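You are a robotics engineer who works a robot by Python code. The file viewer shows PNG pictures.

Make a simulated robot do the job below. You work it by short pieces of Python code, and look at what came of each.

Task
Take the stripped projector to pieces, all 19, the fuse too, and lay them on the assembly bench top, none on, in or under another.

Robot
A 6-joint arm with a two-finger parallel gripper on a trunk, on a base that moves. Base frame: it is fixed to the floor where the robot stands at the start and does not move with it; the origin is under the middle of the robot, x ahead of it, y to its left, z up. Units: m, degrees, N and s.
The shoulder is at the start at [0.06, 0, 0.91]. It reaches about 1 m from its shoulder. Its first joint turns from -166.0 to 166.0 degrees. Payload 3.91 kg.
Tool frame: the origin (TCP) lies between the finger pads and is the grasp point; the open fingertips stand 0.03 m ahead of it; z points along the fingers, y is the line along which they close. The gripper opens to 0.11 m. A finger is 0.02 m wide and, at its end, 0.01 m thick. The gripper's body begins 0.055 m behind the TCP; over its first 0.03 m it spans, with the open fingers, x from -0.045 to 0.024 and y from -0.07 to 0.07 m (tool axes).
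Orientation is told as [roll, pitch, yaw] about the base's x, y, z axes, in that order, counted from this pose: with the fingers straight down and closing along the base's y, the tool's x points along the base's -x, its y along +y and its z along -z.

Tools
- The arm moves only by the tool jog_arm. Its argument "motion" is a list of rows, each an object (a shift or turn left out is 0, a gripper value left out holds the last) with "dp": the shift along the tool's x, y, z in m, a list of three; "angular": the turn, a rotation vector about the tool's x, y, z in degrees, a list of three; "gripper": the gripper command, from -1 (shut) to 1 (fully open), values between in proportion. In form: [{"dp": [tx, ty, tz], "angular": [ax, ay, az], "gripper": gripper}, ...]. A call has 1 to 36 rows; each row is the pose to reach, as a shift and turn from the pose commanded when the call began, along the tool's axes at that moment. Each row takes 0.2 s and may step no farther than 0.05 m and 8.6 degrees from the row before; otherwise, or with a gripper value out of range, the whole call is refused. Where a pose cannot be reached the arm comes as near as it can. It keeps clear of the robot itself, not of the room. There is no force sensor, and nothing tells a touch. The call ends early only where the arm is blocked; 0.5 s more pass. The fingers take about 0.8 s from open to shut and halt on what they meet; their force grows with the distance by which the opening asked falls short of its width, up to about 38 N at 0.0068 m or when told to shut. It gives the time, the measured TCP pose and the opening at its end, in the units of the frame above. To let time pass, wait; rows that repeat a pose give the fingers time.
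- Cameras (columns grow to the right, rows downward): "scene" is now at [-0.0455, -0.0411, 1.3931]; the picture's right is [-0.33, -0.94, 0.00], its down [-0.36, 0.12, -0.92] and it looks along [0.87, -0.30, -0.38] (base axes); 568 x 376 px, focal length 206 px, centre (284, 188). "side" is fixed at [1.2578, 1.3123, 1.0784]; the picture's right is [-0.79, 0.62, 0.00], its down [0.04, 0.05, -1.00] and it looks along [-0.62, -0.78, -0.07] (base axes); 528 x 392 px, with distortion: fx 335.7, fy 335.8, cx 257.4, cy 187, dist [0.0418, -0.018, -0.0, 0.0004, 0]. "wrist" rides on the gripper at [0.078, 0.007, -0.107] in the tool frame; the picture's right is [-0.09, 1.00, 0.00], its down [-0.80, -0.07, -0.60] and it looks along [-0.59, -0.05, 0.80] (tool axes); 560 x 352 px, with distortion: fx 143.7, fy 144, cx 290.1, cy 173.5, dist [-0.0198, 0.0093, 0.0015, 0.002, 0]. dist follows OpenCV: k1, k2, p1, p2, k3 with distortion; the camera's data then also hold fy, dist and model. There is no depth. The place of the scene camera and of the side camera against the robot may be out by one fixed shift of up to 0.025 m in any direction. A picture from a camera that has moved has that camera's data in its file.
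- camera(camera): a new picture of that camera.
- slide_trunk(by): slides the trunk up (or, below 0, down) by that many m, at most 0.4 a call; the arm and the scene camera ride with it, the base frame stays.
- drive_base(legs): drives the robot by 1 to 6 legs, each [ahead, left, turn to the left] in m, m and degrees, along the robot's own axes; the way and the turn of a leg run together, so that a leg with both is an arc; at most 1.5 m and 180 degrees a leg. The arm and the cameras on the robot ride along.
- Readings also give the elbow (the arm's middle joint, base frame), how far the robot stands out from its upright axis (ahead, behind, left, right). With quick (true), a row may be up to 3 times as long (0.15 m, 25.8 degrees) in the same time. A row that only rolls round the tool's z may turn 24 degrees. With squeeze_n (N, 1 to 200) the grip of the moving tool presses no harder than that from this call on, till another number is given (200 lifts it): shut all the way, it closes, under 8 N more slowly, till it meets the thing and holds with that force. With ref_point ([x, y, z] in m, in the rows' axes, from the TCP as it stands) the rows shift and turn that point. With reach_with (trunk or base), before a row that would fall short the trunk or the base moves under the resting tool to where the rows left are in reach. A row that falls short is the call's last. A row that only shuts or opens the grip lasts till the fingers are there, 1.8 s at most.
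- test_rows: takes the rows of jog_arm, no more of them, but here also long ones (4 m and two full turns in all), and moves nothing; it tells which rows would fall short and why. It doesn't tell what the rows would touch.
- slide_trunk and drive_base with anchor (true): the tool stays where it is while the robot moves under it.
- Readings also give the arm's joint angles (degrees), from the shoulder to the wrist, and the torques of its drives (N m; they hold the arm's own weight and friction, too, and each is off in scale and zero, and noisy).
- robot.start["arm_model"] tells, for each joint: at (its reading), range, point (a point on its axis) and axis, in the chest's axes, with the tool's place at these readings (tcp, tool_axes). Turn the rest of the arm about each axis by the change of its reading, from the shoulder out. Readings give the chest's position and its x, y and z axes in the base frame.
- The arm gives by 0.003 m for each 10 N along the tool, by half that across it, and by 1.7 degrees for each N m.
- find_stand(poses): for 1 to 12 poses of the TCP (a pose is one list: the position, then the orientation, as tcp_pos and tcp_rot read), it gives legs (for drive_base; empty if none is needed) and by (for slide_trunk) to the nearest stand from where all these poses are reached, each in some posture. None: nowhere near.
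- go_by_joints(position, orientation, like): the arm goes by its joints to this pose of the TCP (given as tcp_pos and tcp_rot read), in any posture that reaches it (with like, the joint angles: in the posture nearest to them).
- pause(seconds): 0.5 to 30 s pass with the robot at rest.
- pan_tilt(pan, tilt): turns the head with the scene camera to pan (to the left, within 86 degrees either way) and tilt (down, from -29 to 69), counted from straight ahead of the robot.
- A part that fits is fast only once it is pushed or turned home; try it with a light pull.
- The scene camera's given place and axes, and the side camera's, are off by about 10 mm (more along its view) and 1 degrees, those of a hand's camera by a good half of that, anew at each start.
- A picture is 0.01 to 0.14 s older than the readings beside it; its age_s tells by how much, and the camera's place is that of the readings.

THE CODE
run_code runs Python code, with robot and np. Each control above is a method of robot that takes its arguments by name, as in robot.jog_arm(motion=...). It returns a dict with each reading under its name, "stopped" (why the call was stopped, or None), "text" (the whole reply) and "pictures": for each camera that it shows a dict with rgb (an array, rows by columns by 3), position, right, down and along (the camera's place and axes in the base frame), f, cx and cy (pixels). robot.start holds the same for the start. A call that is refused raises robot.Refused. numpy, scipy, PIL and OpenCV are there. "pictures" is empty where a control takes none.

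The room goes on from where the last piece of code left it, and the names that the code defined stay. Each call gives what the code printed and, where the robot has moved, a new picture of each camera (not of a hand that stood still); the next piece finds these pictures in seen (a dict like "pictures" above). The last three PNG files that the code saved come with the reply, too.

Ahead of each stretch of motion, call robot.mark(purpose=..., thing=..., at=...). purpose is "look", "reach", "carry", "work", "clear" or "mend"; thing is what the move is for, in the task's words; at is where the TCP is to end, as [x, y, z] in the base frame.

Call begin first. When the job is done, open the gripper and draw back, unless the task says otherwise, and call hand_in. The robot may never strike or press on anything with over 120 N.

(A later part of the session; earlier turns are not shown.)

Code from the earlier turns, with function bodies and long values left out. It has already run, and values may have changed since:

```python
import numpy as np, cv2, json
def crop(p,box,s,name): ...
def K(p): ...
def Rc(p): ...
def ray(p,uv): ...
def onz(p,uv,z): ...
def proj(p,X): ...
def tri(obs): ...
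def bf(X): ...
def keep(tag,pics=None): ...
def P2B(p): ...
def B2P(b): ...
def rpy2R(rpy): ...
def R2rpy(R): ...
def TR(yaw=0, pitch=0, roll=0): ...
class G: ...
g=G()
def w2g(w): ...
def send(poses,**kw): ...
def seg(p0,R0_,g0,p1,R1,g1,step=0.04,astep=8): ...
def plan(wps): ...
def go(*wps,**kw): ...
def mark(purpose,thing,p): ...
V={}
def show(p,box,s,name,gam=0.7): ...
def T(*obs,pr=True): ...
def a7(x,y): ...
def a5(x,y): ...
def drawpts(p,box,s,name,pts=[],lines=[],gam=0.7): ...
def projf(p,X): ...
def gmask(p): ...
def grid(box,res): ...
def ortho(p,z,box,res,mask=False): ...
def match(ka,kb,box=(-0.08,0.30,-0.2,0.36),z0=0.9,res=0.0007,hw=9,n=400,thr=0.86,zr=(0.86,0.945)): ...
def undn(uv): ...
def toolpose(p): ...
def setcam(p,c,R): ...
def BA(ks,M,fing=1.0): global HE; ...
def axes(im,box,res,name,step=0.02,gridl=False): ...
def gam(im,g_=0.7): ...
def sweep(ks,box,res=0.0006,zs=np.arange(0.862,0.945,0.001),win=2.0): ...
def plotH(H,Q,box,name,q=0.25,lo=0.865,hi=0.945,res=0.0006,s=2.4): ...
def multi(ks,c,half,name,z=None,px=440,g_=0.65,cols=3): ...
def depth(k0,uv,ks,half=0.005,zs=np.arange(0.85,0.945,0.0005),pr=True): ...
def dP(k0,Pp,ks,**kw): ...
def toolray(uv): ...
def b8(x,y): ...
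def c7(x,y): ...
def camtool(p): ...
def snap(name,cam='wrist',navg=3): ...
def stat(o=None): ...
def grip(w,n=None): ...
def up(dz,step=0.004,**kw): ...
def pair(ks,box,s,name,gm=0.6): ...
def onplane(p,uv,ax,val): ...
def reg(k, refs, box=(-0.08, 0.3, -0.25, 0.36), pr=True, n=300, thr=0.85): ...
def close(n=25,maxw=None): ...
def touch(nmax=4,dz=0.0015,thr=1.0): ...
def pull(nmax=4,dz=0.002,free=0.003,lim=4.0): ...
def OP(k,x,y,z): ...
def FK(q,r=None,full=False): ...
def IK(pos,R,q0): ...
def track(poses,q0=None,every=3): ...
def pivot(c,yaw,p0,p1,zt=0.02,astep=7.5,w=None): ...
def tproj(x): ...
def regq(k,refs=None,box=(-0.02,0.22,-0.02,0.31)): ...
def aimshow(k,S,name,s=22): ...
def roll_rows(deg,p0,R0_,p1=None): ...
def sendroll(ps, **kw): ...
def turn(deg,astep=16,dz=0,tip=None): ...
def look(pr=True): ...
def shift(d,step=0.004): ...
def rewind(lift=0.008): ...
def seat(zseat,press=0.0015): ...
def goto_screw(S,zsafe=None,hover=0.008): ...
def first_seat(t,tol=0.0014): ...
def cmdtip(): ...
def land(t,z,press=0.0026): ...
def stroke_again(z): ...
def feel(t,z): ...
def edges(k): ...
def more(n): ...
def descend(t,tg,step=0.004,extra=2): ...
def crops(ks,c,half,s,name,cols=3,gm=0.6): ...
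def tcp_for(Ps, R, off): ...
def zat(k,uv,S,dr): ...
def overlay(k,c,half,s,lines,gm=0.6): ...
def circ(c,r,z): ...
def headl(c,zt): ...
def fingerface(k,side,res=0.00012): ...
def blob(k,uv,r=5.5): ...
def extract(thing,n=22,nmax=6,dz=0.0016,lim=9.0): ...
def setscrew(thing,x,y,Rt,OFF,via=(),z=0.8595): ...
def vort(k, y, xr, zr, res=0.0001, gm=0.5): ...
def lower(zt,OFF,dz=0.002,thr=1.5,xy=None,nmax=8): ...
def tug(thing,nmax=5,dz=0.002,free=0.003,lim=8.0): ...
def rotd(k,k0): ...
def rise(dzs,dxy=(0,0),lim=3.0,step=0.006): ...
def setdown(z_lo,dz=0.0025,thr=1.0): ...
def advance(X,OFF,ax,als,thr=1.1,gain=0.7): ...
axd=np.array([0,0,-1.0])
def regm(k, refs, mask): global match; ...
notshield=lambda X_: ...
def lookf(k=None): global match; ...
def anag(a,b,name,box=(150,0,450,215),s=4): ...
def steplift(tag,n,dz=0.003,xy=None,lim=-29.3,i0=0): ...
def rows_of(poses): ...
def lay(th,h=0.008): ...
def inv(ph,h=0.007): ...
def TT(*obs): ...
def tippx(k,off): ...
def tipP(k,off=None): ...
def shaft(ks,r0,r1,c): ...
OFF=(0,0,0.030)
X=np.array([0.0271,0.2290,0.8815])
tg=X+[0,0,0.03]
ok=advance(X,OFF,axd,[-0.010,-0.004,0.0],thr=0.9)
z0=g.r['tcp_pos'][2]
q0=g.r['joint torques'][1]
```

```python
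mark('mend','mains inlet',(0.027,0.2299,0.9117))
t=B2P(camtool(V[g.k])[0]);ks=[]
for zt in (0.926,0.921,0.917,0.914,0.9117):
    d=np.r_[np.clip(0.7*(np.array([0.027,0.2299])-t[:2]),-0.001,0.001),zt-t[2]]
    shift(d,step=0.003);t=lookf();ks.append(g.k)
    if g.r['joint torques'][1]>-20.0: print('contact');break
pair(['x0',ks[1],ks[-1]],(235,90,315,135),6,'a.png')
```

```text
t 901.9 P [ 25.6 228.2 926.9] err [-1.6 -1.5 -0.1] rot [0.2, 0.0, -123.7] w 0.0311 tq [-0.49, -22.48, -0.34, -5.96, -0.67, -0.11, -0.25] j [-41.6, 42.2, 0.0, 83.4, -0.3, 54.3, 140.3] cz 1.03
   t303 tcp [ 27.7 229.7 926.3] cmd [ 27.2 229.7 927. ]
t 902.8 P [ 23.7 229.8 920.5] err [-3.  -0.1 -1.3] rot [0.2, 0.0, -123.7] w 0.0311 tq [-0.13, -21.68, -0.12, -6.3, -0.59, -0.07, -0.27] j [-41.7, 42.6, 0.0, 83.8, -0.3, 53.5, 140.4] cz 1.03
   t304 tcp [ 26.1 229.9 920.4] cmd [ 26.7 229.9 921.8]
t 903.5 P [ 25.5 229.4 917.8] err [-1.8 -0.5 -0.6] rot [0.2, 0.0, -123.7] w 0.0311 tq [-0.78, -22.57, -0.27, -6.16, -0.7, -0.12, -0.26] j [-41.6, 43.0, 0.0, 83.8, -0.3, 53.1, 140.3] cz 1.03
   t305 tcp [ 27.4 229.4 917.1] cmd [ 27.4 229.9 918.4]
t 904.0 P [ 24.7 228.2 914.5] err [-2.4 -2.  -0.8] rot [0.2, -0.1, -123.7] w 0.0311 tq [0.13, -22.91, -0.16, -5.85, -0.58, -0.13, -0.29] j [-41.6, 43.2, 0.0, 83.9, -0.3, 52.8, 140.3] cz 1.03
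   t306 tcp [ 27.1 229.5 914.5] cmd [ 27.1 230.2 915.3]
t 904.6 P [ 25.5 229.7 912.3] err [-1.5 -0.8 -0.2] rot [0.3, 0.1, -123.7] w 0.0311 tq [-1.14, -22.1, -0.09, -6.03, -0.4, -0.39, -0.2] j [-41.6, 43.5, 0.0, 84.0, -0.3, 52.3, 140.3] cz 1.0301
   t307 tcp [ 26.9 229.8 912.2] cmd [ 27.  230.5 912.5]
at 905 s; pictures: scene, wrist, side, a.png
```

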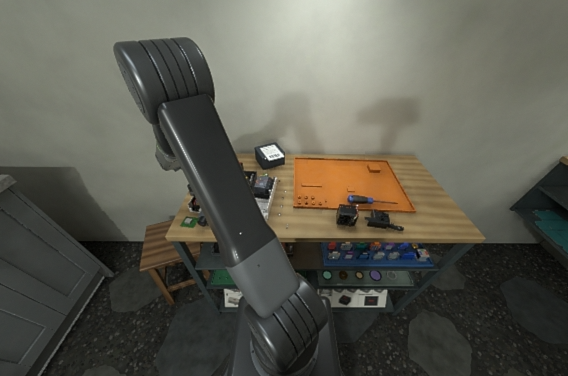

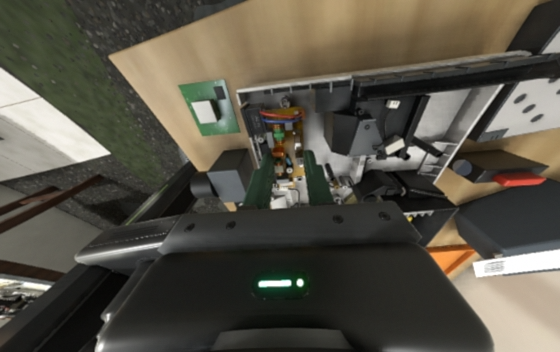

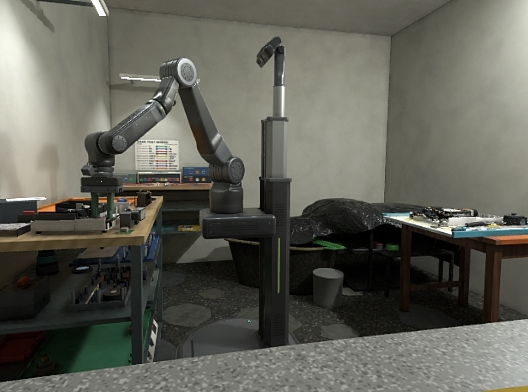

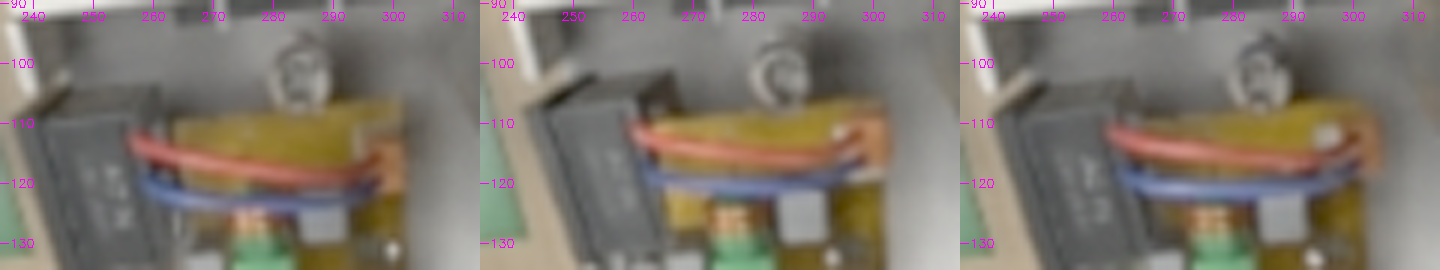

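```python
mark('clear','mains board',(0.027,0.235,0.94))
grip(0.038,200)
go({'p':B2P(g.pos)+[0,0,0.014],'step':0.008},{'p':(0.026,0.240,0.942),'w':0.045});lookf('z1')
mark('reach','mains inlet',(0.020,0.275,0.912))
go({'p':(0.021,0.272,0.942),'w':0.066});lookf('z2')
show(V['z1'],(225,85,325,150),12,'a.png',gam=0.55);show(V['z2'],(225,115,335,190),11,'b.png',gam=0.55)
multi(['z1','z2','t307'],(0.018,0.275,0.888),(0.036,0.03),'c.png',g_=0.55)
```

```text
t 905.3 P [ 25.2 229.9 912.3] err [-1.8 -0.6 -0.2] rot [0.3, 0.0, -123.7] w 0.0378 tq [-0.64, -21.3, 0.02, -6.05, -0.67, -0.01, -0.27] j [-41.7, 43.4, 0.0, 84.0, -0.3, 52.4, 140.4] cz 1.03
t 906.5 P [ 23.  239.2 940.7] err [-3.  -0.8 -1.3] rot [0.2, -0.1, -123.7] w 0.0453 tq [-1.16, -21.96, -0.07, -5.8, -0.63, -0.11, -0.25] j [-42.5, 41.4, 0.0, 82.0, -0.3, 56.6, 141.2] cz 1.03
   z1 tcp [ 24.8 238.7 939.7] cmd [ 26. 240. 942.]
t 907.3 P [ 18.1 268.7 941.2] err [-2.9 -3.3 -0.8] rot [0.0, 0.0, -123.7] w 0.0659 tq [-0.54, -22.13, -0.15, -6.18, -0.59, -0.16, -0.3] j [-44.9, 43.2, 0.0, 78.5, -0.1, 58.3, 143.4] cz 1.03
   z2 tcp [ 19.5 269.  940.7] cmd [ 21. 272. 942.]
at 907 s; pictures: scene, wrist, side, a.png, b.png, c.png
```

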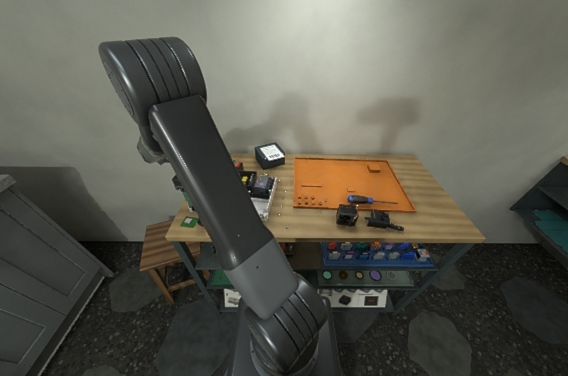

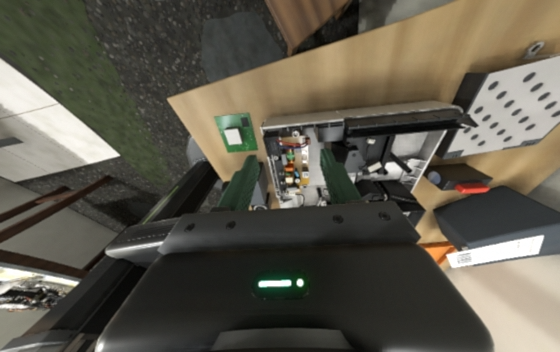

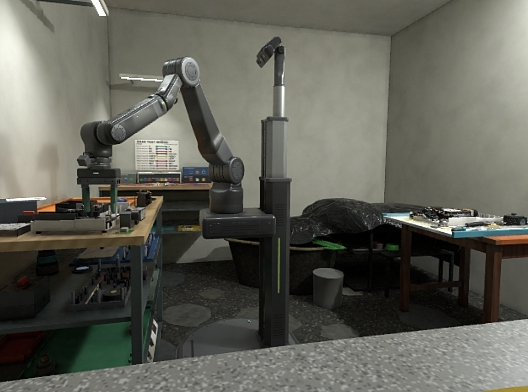

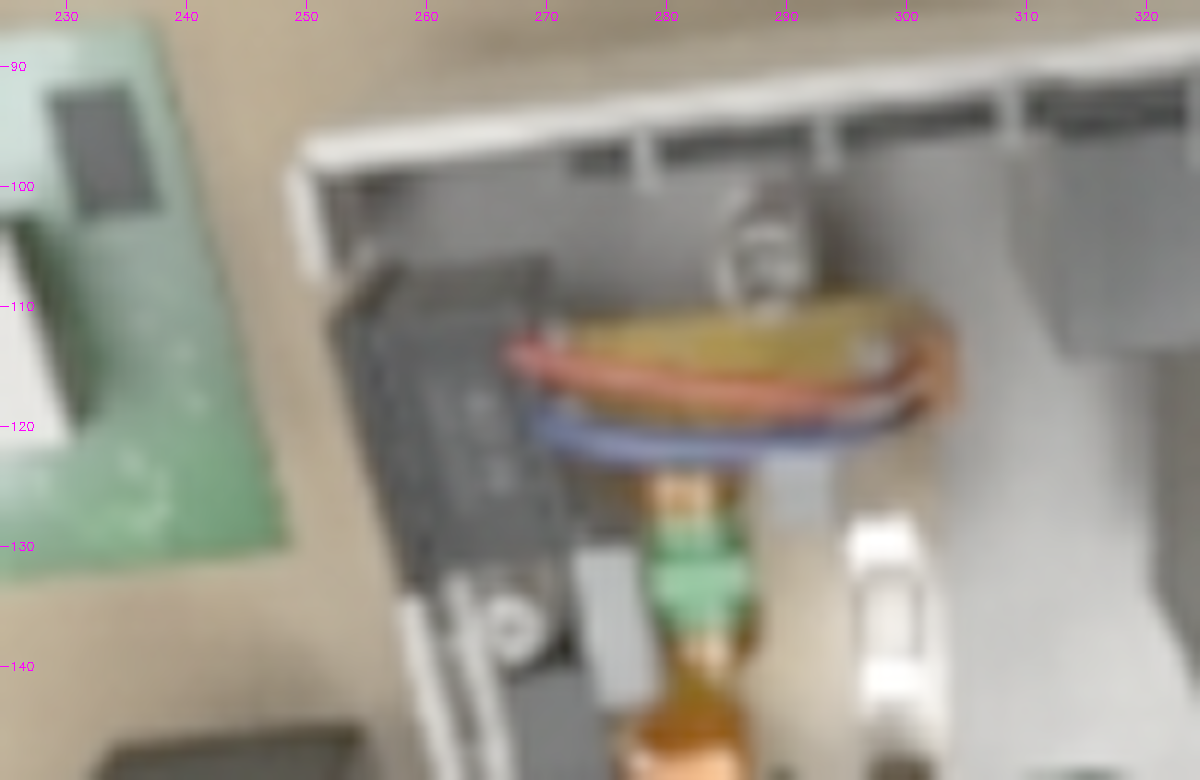

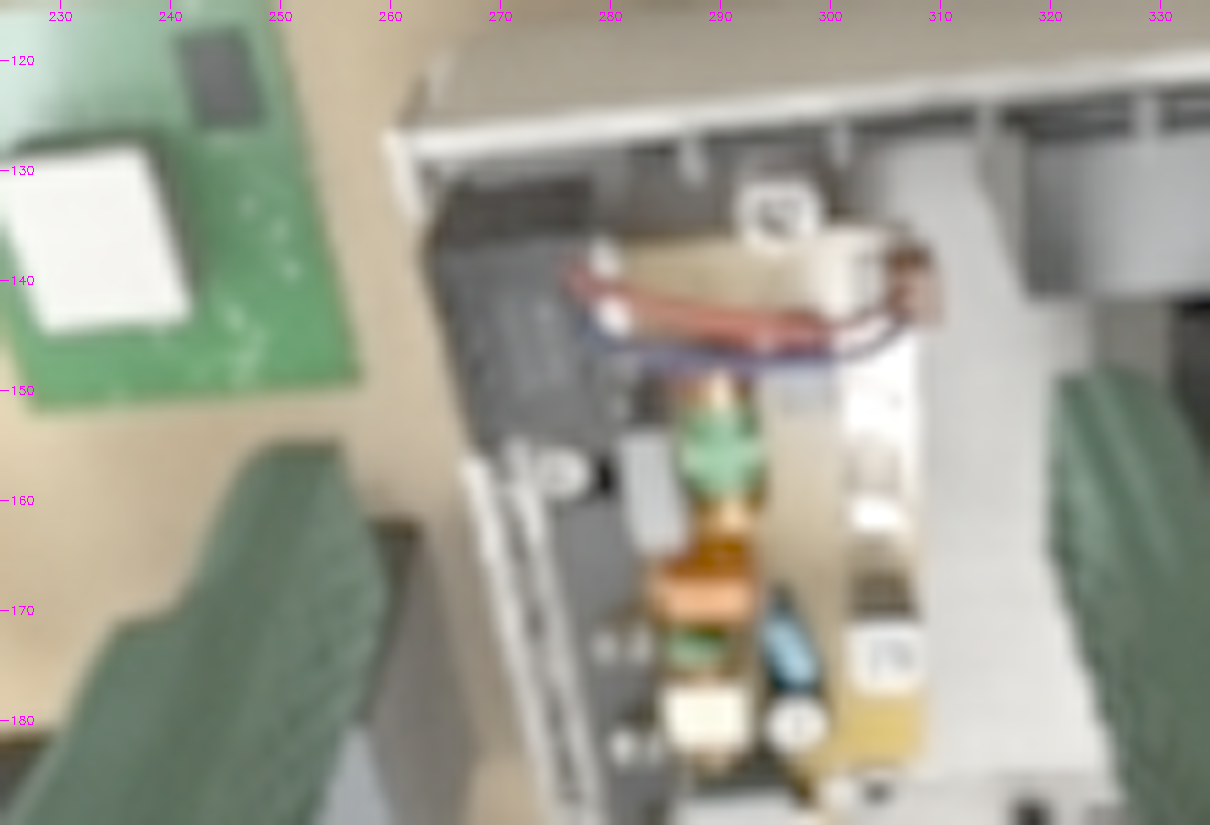

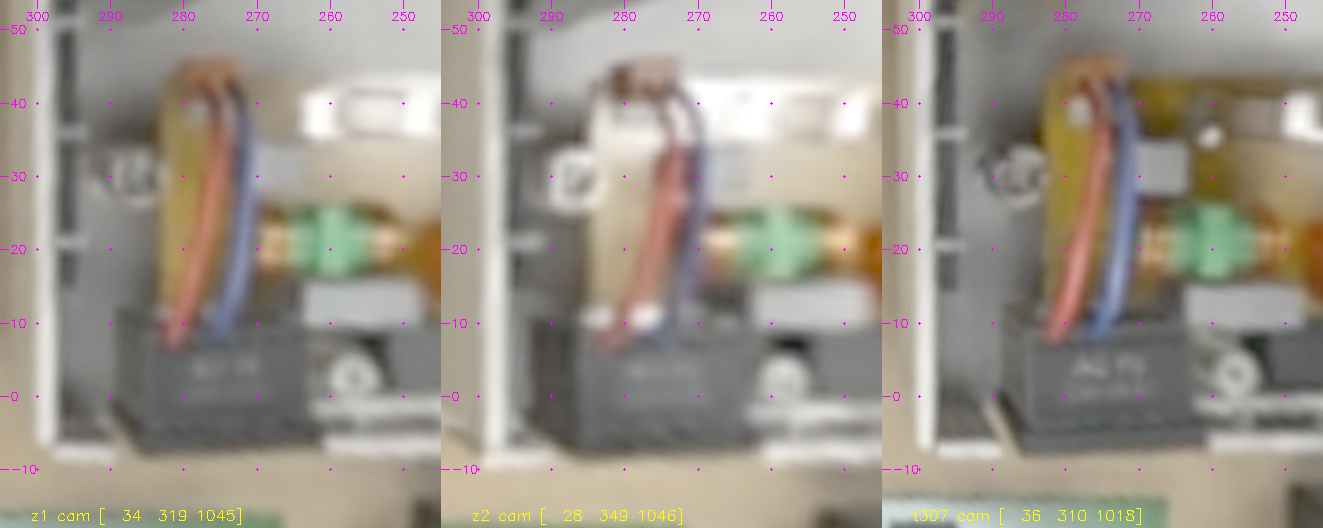

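```python
OFF=(0,0,0.030);X=np.array([0.0194,0.2755,0.8800])
shift([0,0.004,-0.008]);lookf()
ok=advance(X,OFF,axd,[-0.012,-0.005,0.0],thr=0.9);print(ok)
if ok:
    close(14);lookf('z3');snap('z3s','side',4)
    mark('work','mains inlet',B2P(g.pos)+[0,0,0.03])
    steplift('za',3,dz=0.0025,xy=tuple(B2P(camtool(V['z3'])[0])[:2]),lim=g.r['joint torques'][1]-3.5)
    anag('z3',g.k,'a.png',box=(230,100,350,205),s=9)
```

```text
t 908.2 P [ 19.4 275.3 933.7] err [-1.6 -0.7 -0.3] rot [0.0, 0.0, -123.7] w 0.0659 tq [-0.85, -22.69, -0.08, -6.41, -0.7, -0.1, -0.26] j [-45.1, 44.4, 0.0, 77.6, 0.0, 57.9, 143.6] cz 1.03
   t310 tcp [ 21.3 275.7 932.6] cmd [ 21. 276. 934.]
t 909.0 P [ 17.1 275.3 928.3] err [-2.7 -0.5  4.9] rot [0.6, 0.2, -123.7] w 0.0661 tq [-2.18, -14.52, -0.3, -2.32, 0.8, 0.31, -0.27] j [-45.3, 44.7, 0.0, 78.3, -0.5, 56.3, 144.1] cz 1.0307
   t311 tcp [ 19.9 275.4 927.3] cmd [ 19.8 275.8 923.4]
   lat [0.9 0.  0. ] along -17.3
   contact
False
at 909 s; pictures: scene, wrist, side
```

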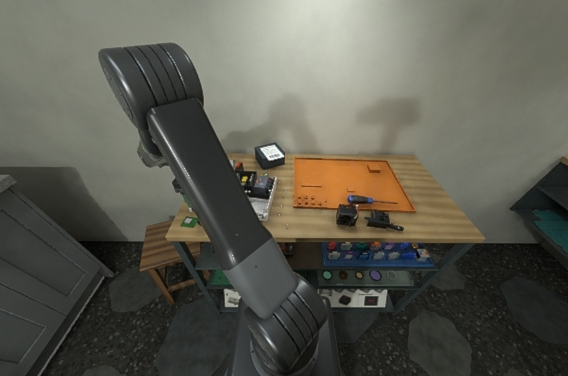

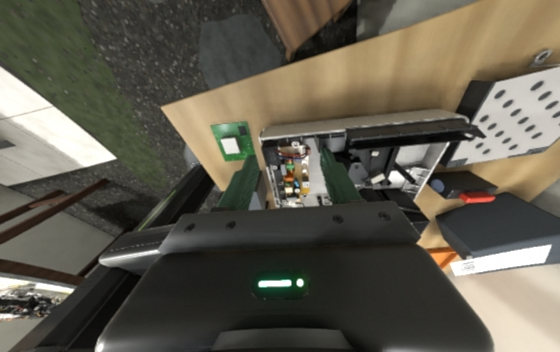

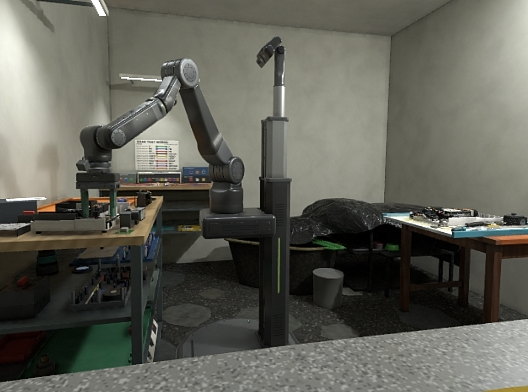

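```python
mark('reach','mains inlet',(0.024,0.2758,0.923))
go({'p':B2P(g.pos)+[0,0,0.016],'step':0.008},{'p':(0.0235,0.2768,0.942),'R':TR(-50),'w':0.035},{'p':(0.0245,0.2768,0.939),'R':TR(-10),'w':0.0145})
REF2=['r2','t215','t276','t279','z1','z2','w3'];g.mask=lambda P_: not(-0.012<P_[0]<0.05 and 0.26<P_[1]<0.29)
lookf('z4')
show(V['z4'],(255,110,325,180),13,'a.png',gam=0.6)
multi(['z1','z2','z4'],(0.022,0.275,0.897),(0.024,0.02),'b.png',g_=0.55)
```

```text
t 911.9 P [ 22.  276.3 936.2] err [-2.5 -0.5 -2.8] rot [0.0, 0.2, -43.6] w 0.0149 tq [-0.34, -23.05, -0.11, -6.18, -0.69, 0.0, -0.22] j [-44.8, 44.4, 0.0, 77.0, 0.1, 58.6, 63.1] cz 1.0294
   z4 tcp [ 23.7 276.2 936.4] cmd [ 24.5 276.8 939. ]
at 912 s; pictures: scene, wrist, side, a.png, b.png
```

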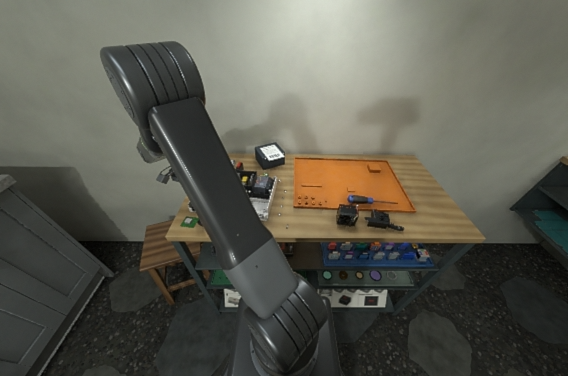

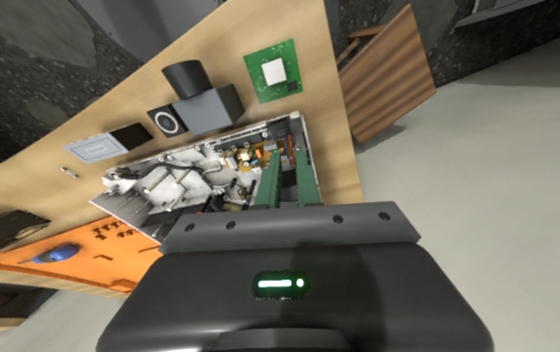

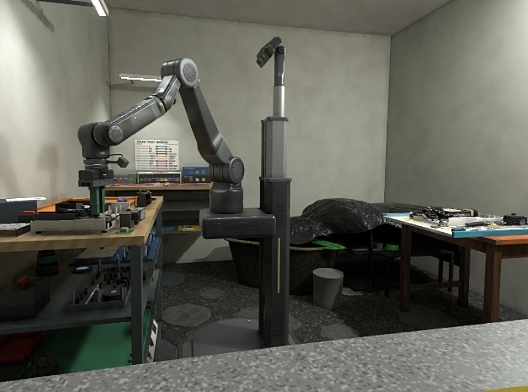

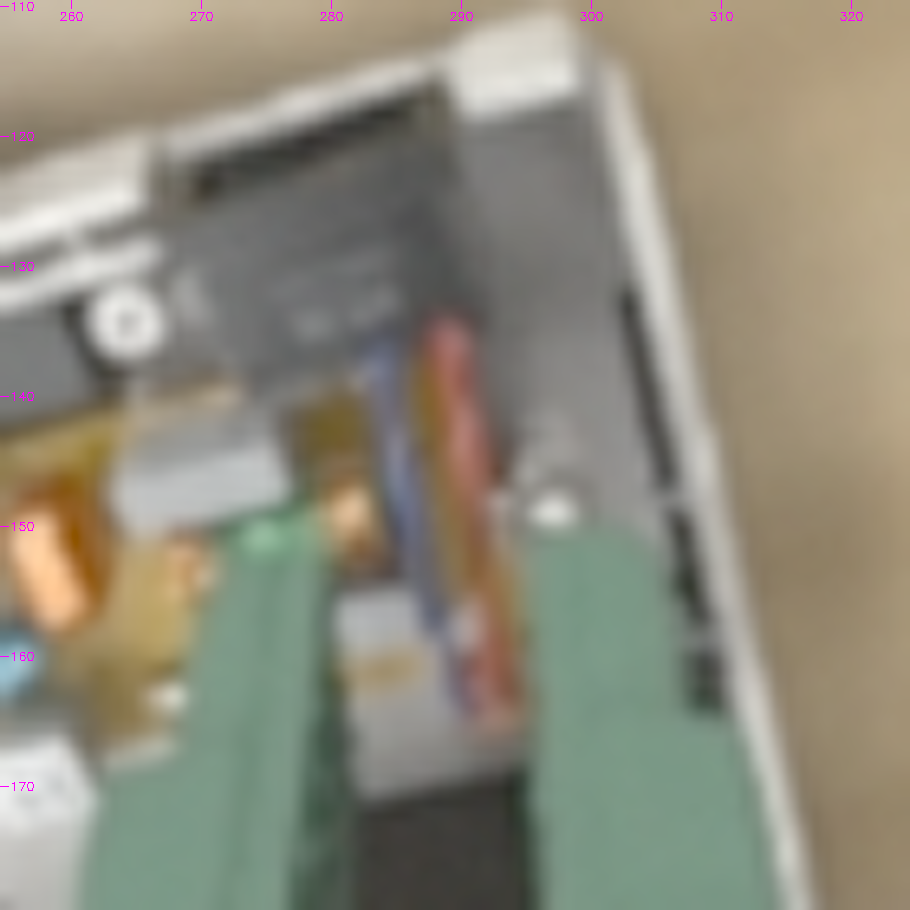

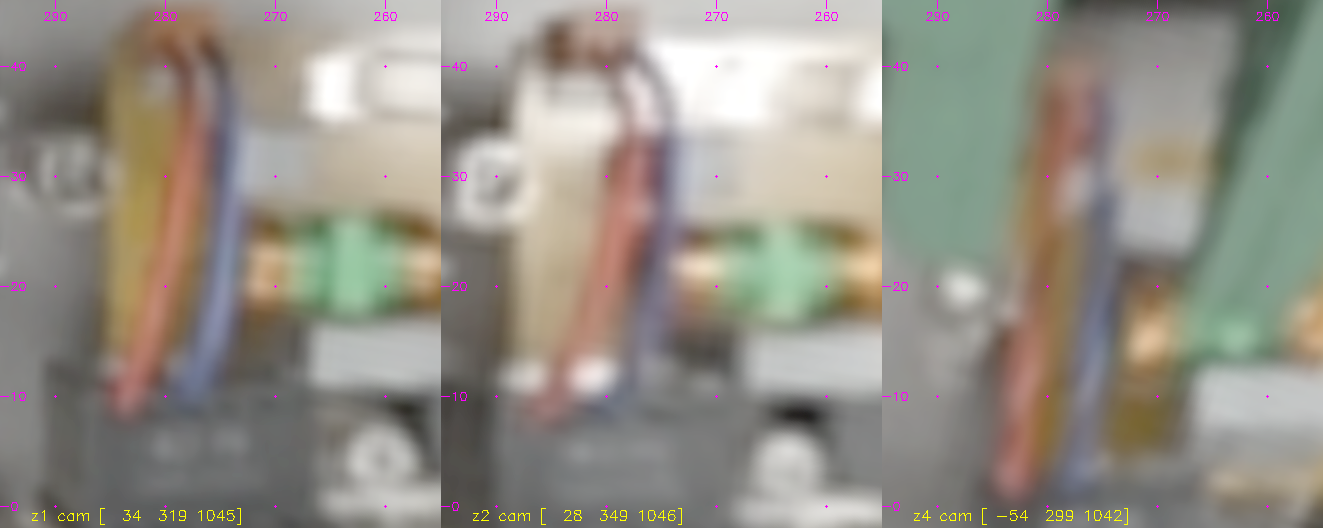

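```python
print({k:(v if not hasattr(v,'shape') or np.size(v)<10 else 'arr') for k,v in vars(g).items()})
print(list(V.keys())[-20:])
from PIL import Image
for c in ['wrist','scene','side']:
    r=robot.camera(camera=c)
    im=r['pictures'][c]['rgb']
    Image.fromarray(im).resize((im.shape[1]*2,im.shape[0]*2),Image.LANCZOS).save(f'cur_{c}.png')
print(r['text'])
```

```text
{'pos': array([1.0186, 0.225 , 0.939 ]), 'R': array([[-0.7242,  0.6896,  0.    ],
       [ 0.6896,  0.7242,  0.    ],
       [ 0.    ,  0.    , -1.    ]]), 'grip': -0.7363636363636363, 'r': {'stopped': None, 'text': "time_s: 911.9\ntcp_pos: [1.0162, 0.226, 0.9362]\ntcp_rot: [0.0, 0.2, -43.6]\ngrip_width: 0.0149\njoint angles: [-44.8, 44.4, 0.0, 77.0, 0.1, 58.6, 63.1]\njoint torques: [-0.34, -23.05, -0.11, -6.18, -0.69, 0.0, -0.22]\nelbow: [0.7287, 0.192, 1.3699]\njoints allow a turn about the tool's z of: [110.0, -230.0]\ntrunk travel left (down, up): [-0.445, 0.095]\nrobot x, y, heading: [0.4226, 0.1276, -25.4]\nstands out: [0.545, 0.28, 0.444, 0.28]\nchest position: [0.4256, 0.1276, 1.0294]\nchest axes: [[0.9052, -0.425, -0.0009], [0.425, 0.9052, -0.0014], [0.0014, 0.0008, 1.0]]\nhead pan, tilt: [-0.1, 41.9]", 'time_s': 911.9, 'tcp_pos': [1.0162, 0.226, 0.9362], 'tcp_rot': [0.0, 0.2, -43.6], 'grip_width': 0.0149, 'joint angles': [-44.8, 44.4, 0.0, 77.0, 0.1, 58.6, 63.1], 'joint torques': [-0.34, -23.05, -0.11, -6.18, -0.69, 0.0, -0.22], 'elbow': [0.7287, 0.192, 1.3699], "joints allow a turn about the tool's z of": [110.0, -230.0], 'trunk travel left (down, up)': [-0.445, 0.095], 'robot x, y, heading': [0.4226, 0.1276, -25.4], 'stands out': [0.545, 0.28, 0.444, 0.28], 'chest position': [0.4256, 0.1276, 1.0294], 'chest axes': [[0.9052, -0.425, -0.0009], [0.425, 0.9052, -0.0014], [0.0014, 0.0008, 1.0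]], 'head pan, tilt': [-0.1, 41.9], 'pictures': {}}, 'S': array([0.0299, 0.2855, 0.884 ]), 'drv': (array([ 0.5456, -0.564 ,  0.8655]), array([[-0.0467,  0.4509,  0.8914],
       [ 0.0236,  0.8926, -0.4503],
       [-0.9986, -0.    , -0.0523]]), (array([ 0.5421, -0.5649,  0.8655]), array([[-0.0434,  0.4542,  0.8898],
       [ 0.0263,  0.8909, -0.4535],
       [-0.9987,  0.0037, -0.0506]]))), 'k': 'z4', 'mask': <function <lambda> at 0x7f3a4a833c40>}
['x1', 'x1s', 'y0', 'y1', 'y1s', 'y2', 'y3', 'y4', 'y5', 'y5s', 't303', 't304', 't305', 't306', 't307', 'z1', 'z2', 't310', 't311', 'z4']
taken
at 912 s; pictures: cur_wrist.png, cur_scene.png, cur_side.png
```

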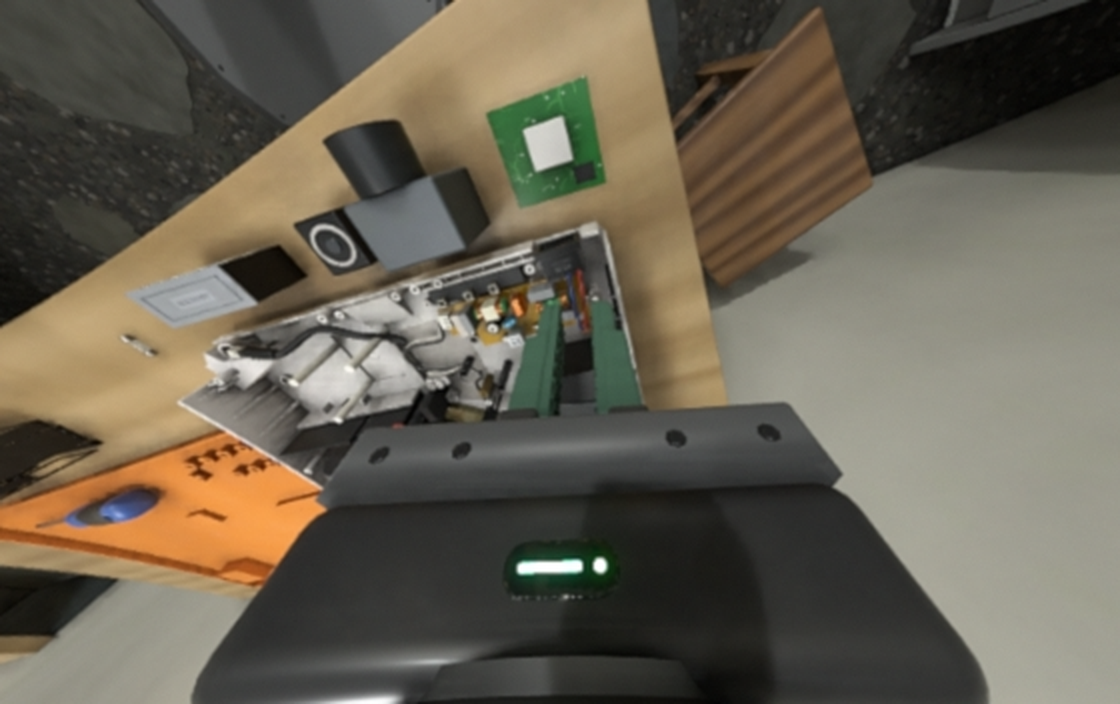

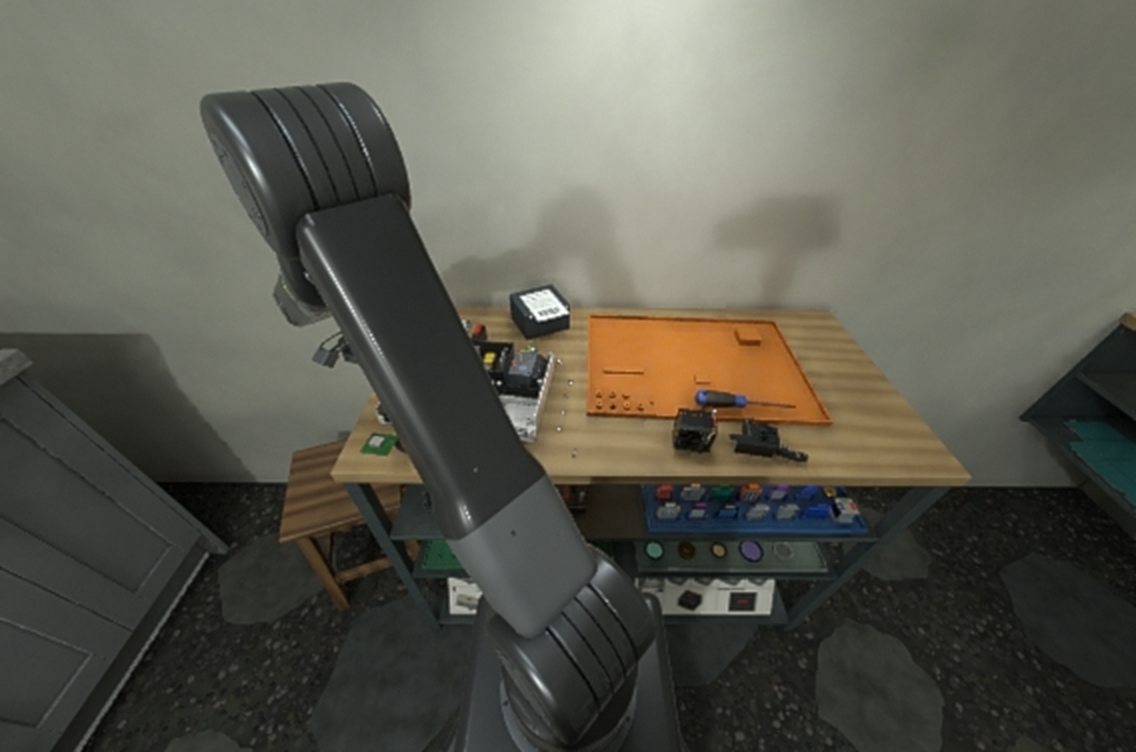

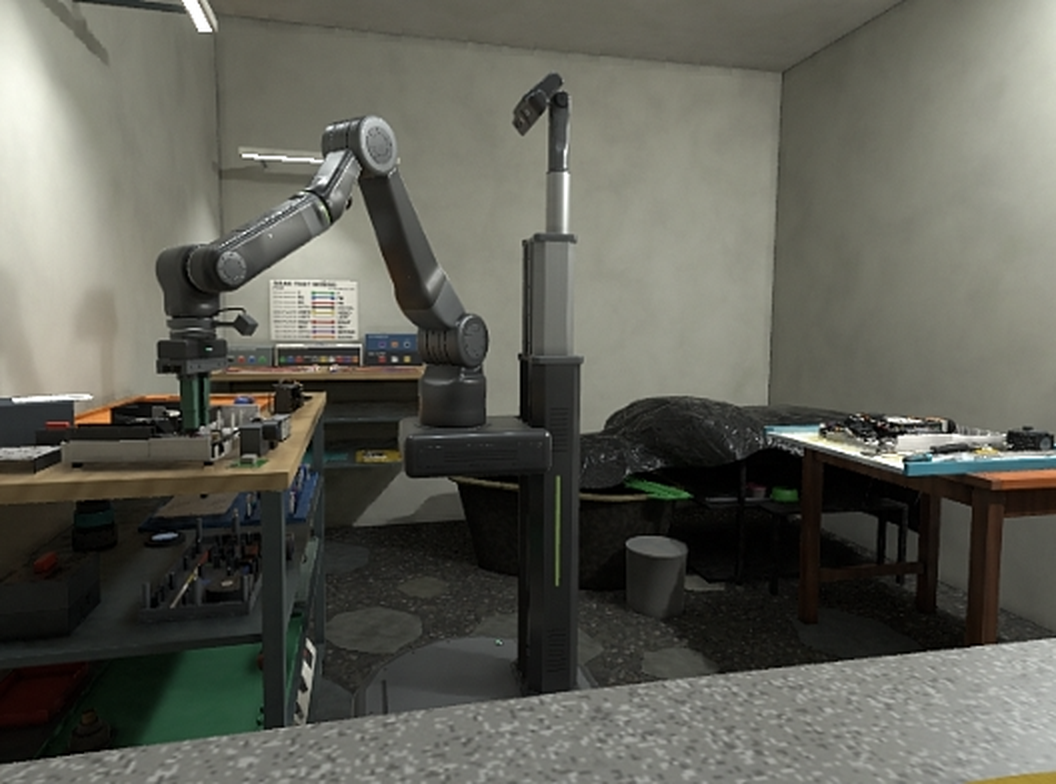

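```python
show(V['z4'],(220,100,340,215),8,'a.png')
```

```text
at 912 s; pictures: a.png
```

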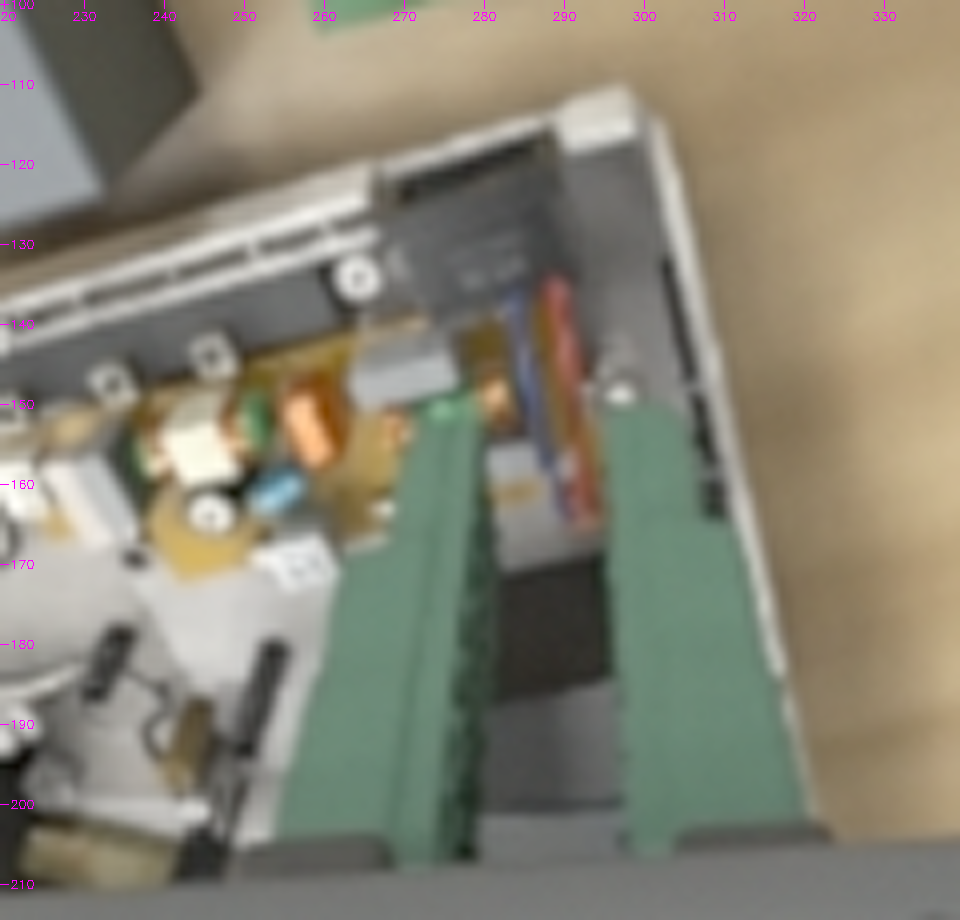

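```python
OFF=(0,0,0.030);X=np.array([0.024,0.2768,0.893]);axd=np.array([0,0,-1.0])
ok=advance(X,OFF,axd,[-0.008,-0.004,-0.0015,0.0],thr=0.9)
print(ok)
show(V[g.k],(240,110,330,200),10,'a.png')
```

```text
t 912.7 P [ 22.  275.7 932.2] err [-2.8 -1.5 -1.4] rot [0.1, 0.1, -43.8] w 0.0149 tq [-0.39, -22.4, -0.08, -6.13, -0.66, -0.1, -0.29] j [-44.8, 44.9, 0.0, 77.0, 0.1, 58.1, 63.3] cz 1.0294
   t313 tcp [ 24.  276.3 931.4] cmd [ 24.8 277.2 933.6]
   lat [-0.  -0.4  0. ] along -8.4
t 913.5 P [ 21.6 276.5 927.7] err [-3.2 -1.  -1.5] rot [0.1, 0.1, -43.8] w 0.0149 tq [-0.31, -22.43, -0.09, -5.93, -0.67, -0.11, -0.29] j [-44.9, 45.2, 0.0, 77.1, 0.1, 57.7, 63.4] cz 1.0294
   t314 tcp [ 24.  277.9 927.7] cmd [ 24.8 277.6 929.2]
   lat [-0.   1.1  0. ] along -4.7
t 914.0 P [ 21.3 277.2 924.9] err [-3.5  0.4 -1.1] rot [0.2, 0.1, -43.8] w 0.0148 tq [0.44, -21.48, -0.01, -4.62, -0.7, 0.29, -0.3] j [-44.9, 45.3, 0.0, 77.2, 0.2, 57.2, 63.3] cz 1.0295
   t315 tcp [ 23.1 277.8 926.1] cmd [ 24.8 276.8 926. ]
   lat [-0.9  1.1  0. ] along -3.1
   contact
False
at 914 s; pictures: scene, wrist, side, a.png
```

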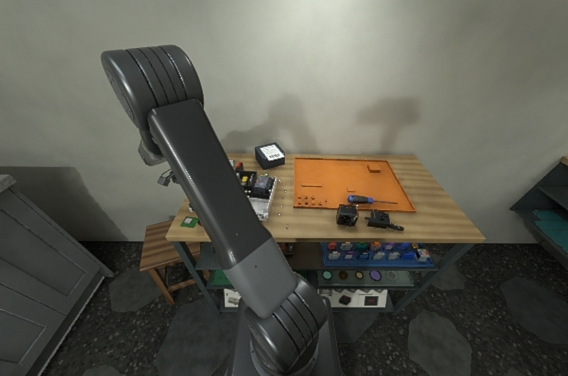

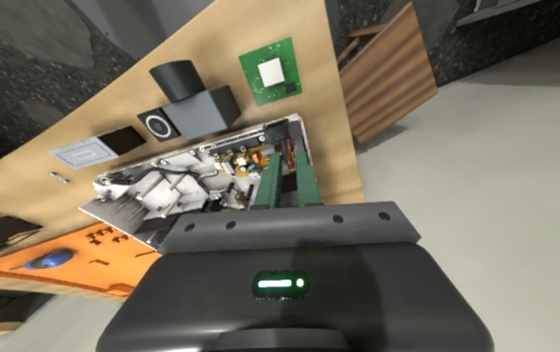

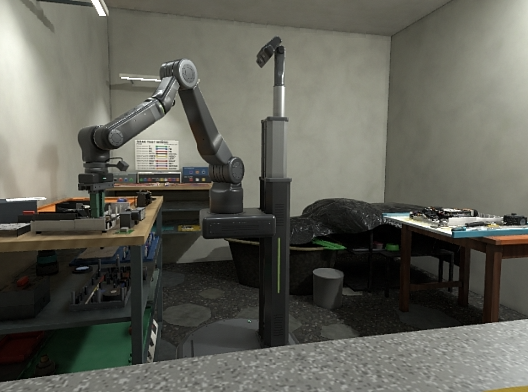

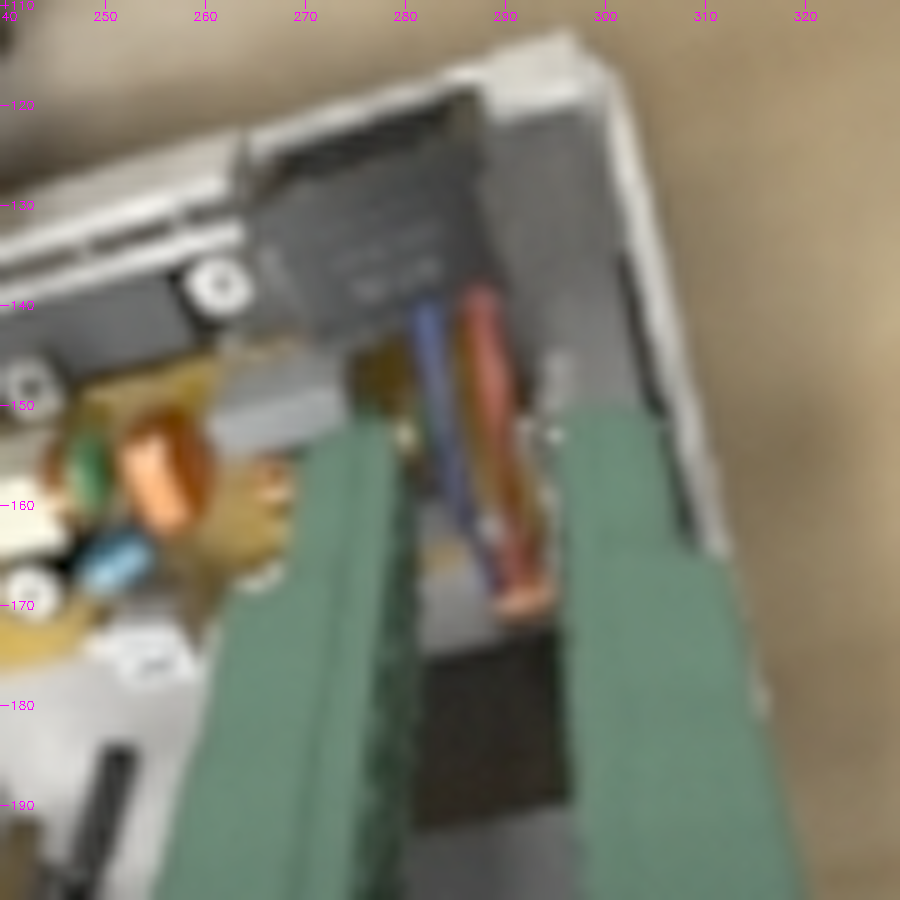

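```python
multi(['z1','z2','z4','t315','w3','r2'],(0.026,0.272,0.894),0.03,'a.png',px=480)
```

```text
at 914 s; pictures: a.png
```

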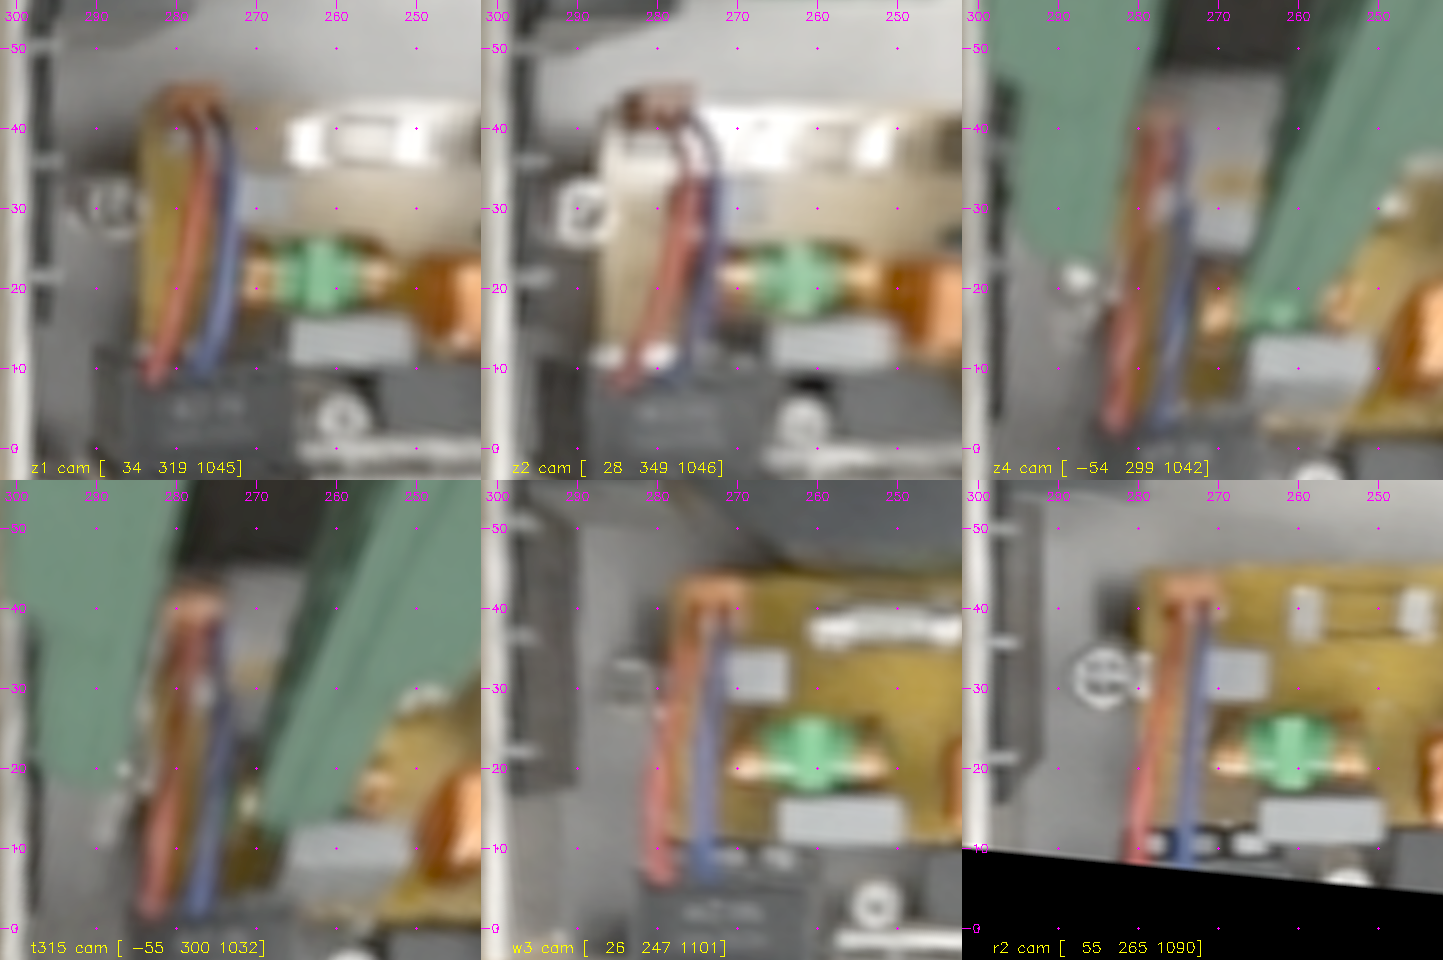

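```python
close(15,0.011)
lookf('i0')
show(V[g.k],(240,110,330,200),10,'a.png')
```

```text
t 915.5 P [ 23.2 276.2 924.2] err [-1.6 -0.6 -1.8] rot [-0.4, 0.1, -43.7] w 0.0064 tq [-0.9, -22.73, -0.24, -6.44, -0.62, 0.12, -0.23] j [-44.8, 45.5, 0.0, 77.2, -0.1, 57.5, 63.4] cz 1.0294
   i0 tcp [ 24.8 276.3 924.1] cmd [ 24.8 276.8 926. ]
at 916 s; pictures: scene, wrist, side, a.png
```

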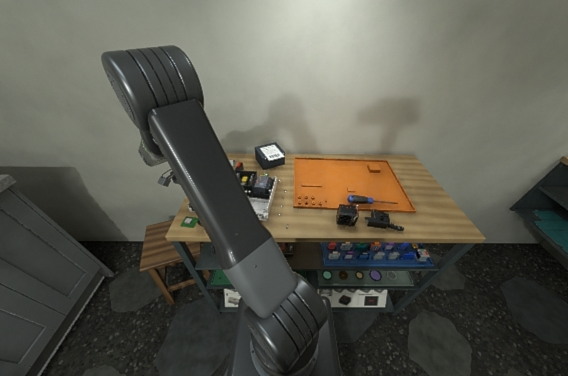

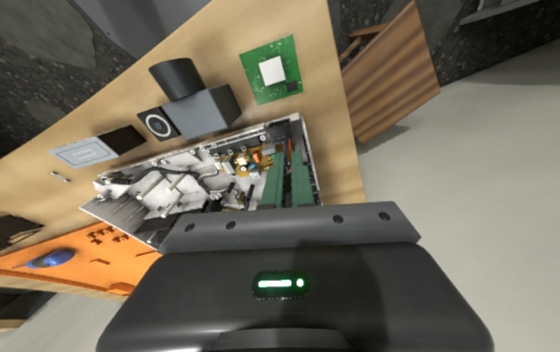

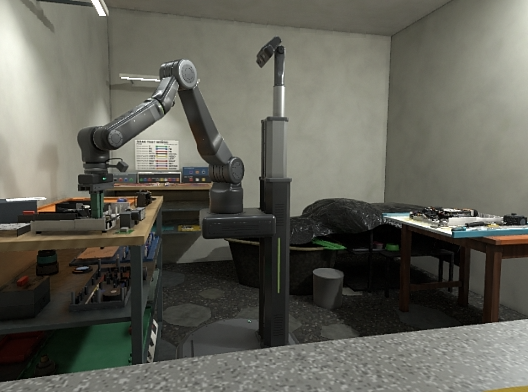

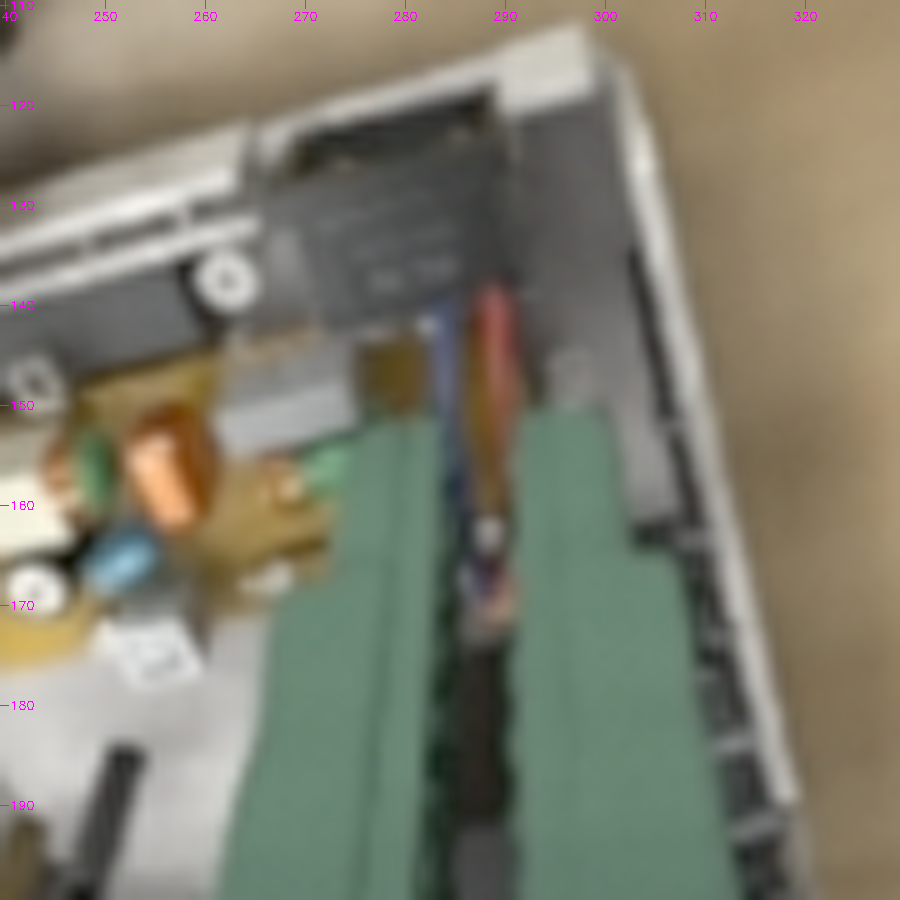

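```python
mark('carry','mains inlet',(0.0248,0.2765,0.965))
steplift('i',4,dz=0.003,xy=(0.0248,0.2765),lim=-28.5,i0=1)
pair(['i0',g.k],(240,105,320,200),8,'a.png')
```

```text
t 916.2 P [ 22.1 275.8 926. ] err [-2.7 -1.1 -3. ] rot [-0.3, 0.0, -43.7] w 0.0064 tq [-0.97, -23.88, -0.07, -6.29, -0.35, 0.26, -0.29] j [-44.9, 45.3, 0.0, 77.3, -0.2, 57.5, 63.6] cz 1.0294
   i1 tcp [ 24.3 275.7 925.8] cmd [ 24.8 276.9 929. ]
t 916.7 P [ 22.2 274.8 931.6] err [-2.8 -2.5 -0.4] rot [-0.4, 0.0, -43.7] w 0.0064 tq [-0.86, -22.67, -0.07, -6.59, -0.5, 0.15, -0.27] j [-44.8, 44.9, 0.0, 77.2, -0.1, 58.1, 63.4] cz 1.0294
   i2 tcp [ 23.8 275.9 930.4] cmd [ 25.  277.3 932. ]
t 917.4 P [ 23.2 275.5 933.2] err [-2.4 -2.2 -1.8] rot [-0.3, 0.3, -43.7] w 0.0064 tq [0.43, -23.81, -0.26, -7.14, -1.12, -0.29, -0.26] j [-44.7, 44.7, 0.0, 76.7, 0.2, 58.8, 63.2] cz 1.0294
   i3 tcp [ 24.6 276.2 933.4] cmd [ 25.7 277.7 935. ]
t 917.9 P [ 22.5 276.9 937.1] err [-3.3 -0.9 -0.9] rot [-0.4, 0.2, -43.7] w 0.0064 tq [-0.54, -23.36, -0.09, -7.02, -1.16, -0.29, -0.22] j [-44.8, 44.6, 0.0, 76.3, 0.1, 59.3, 63.2] cz 1.0294
   i4 tcp [ 24.9 277.4 936.9] cmd [ 25.8 277.9 938. ]
at 918 s; pictures: scene, wrist, side, a.png
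```

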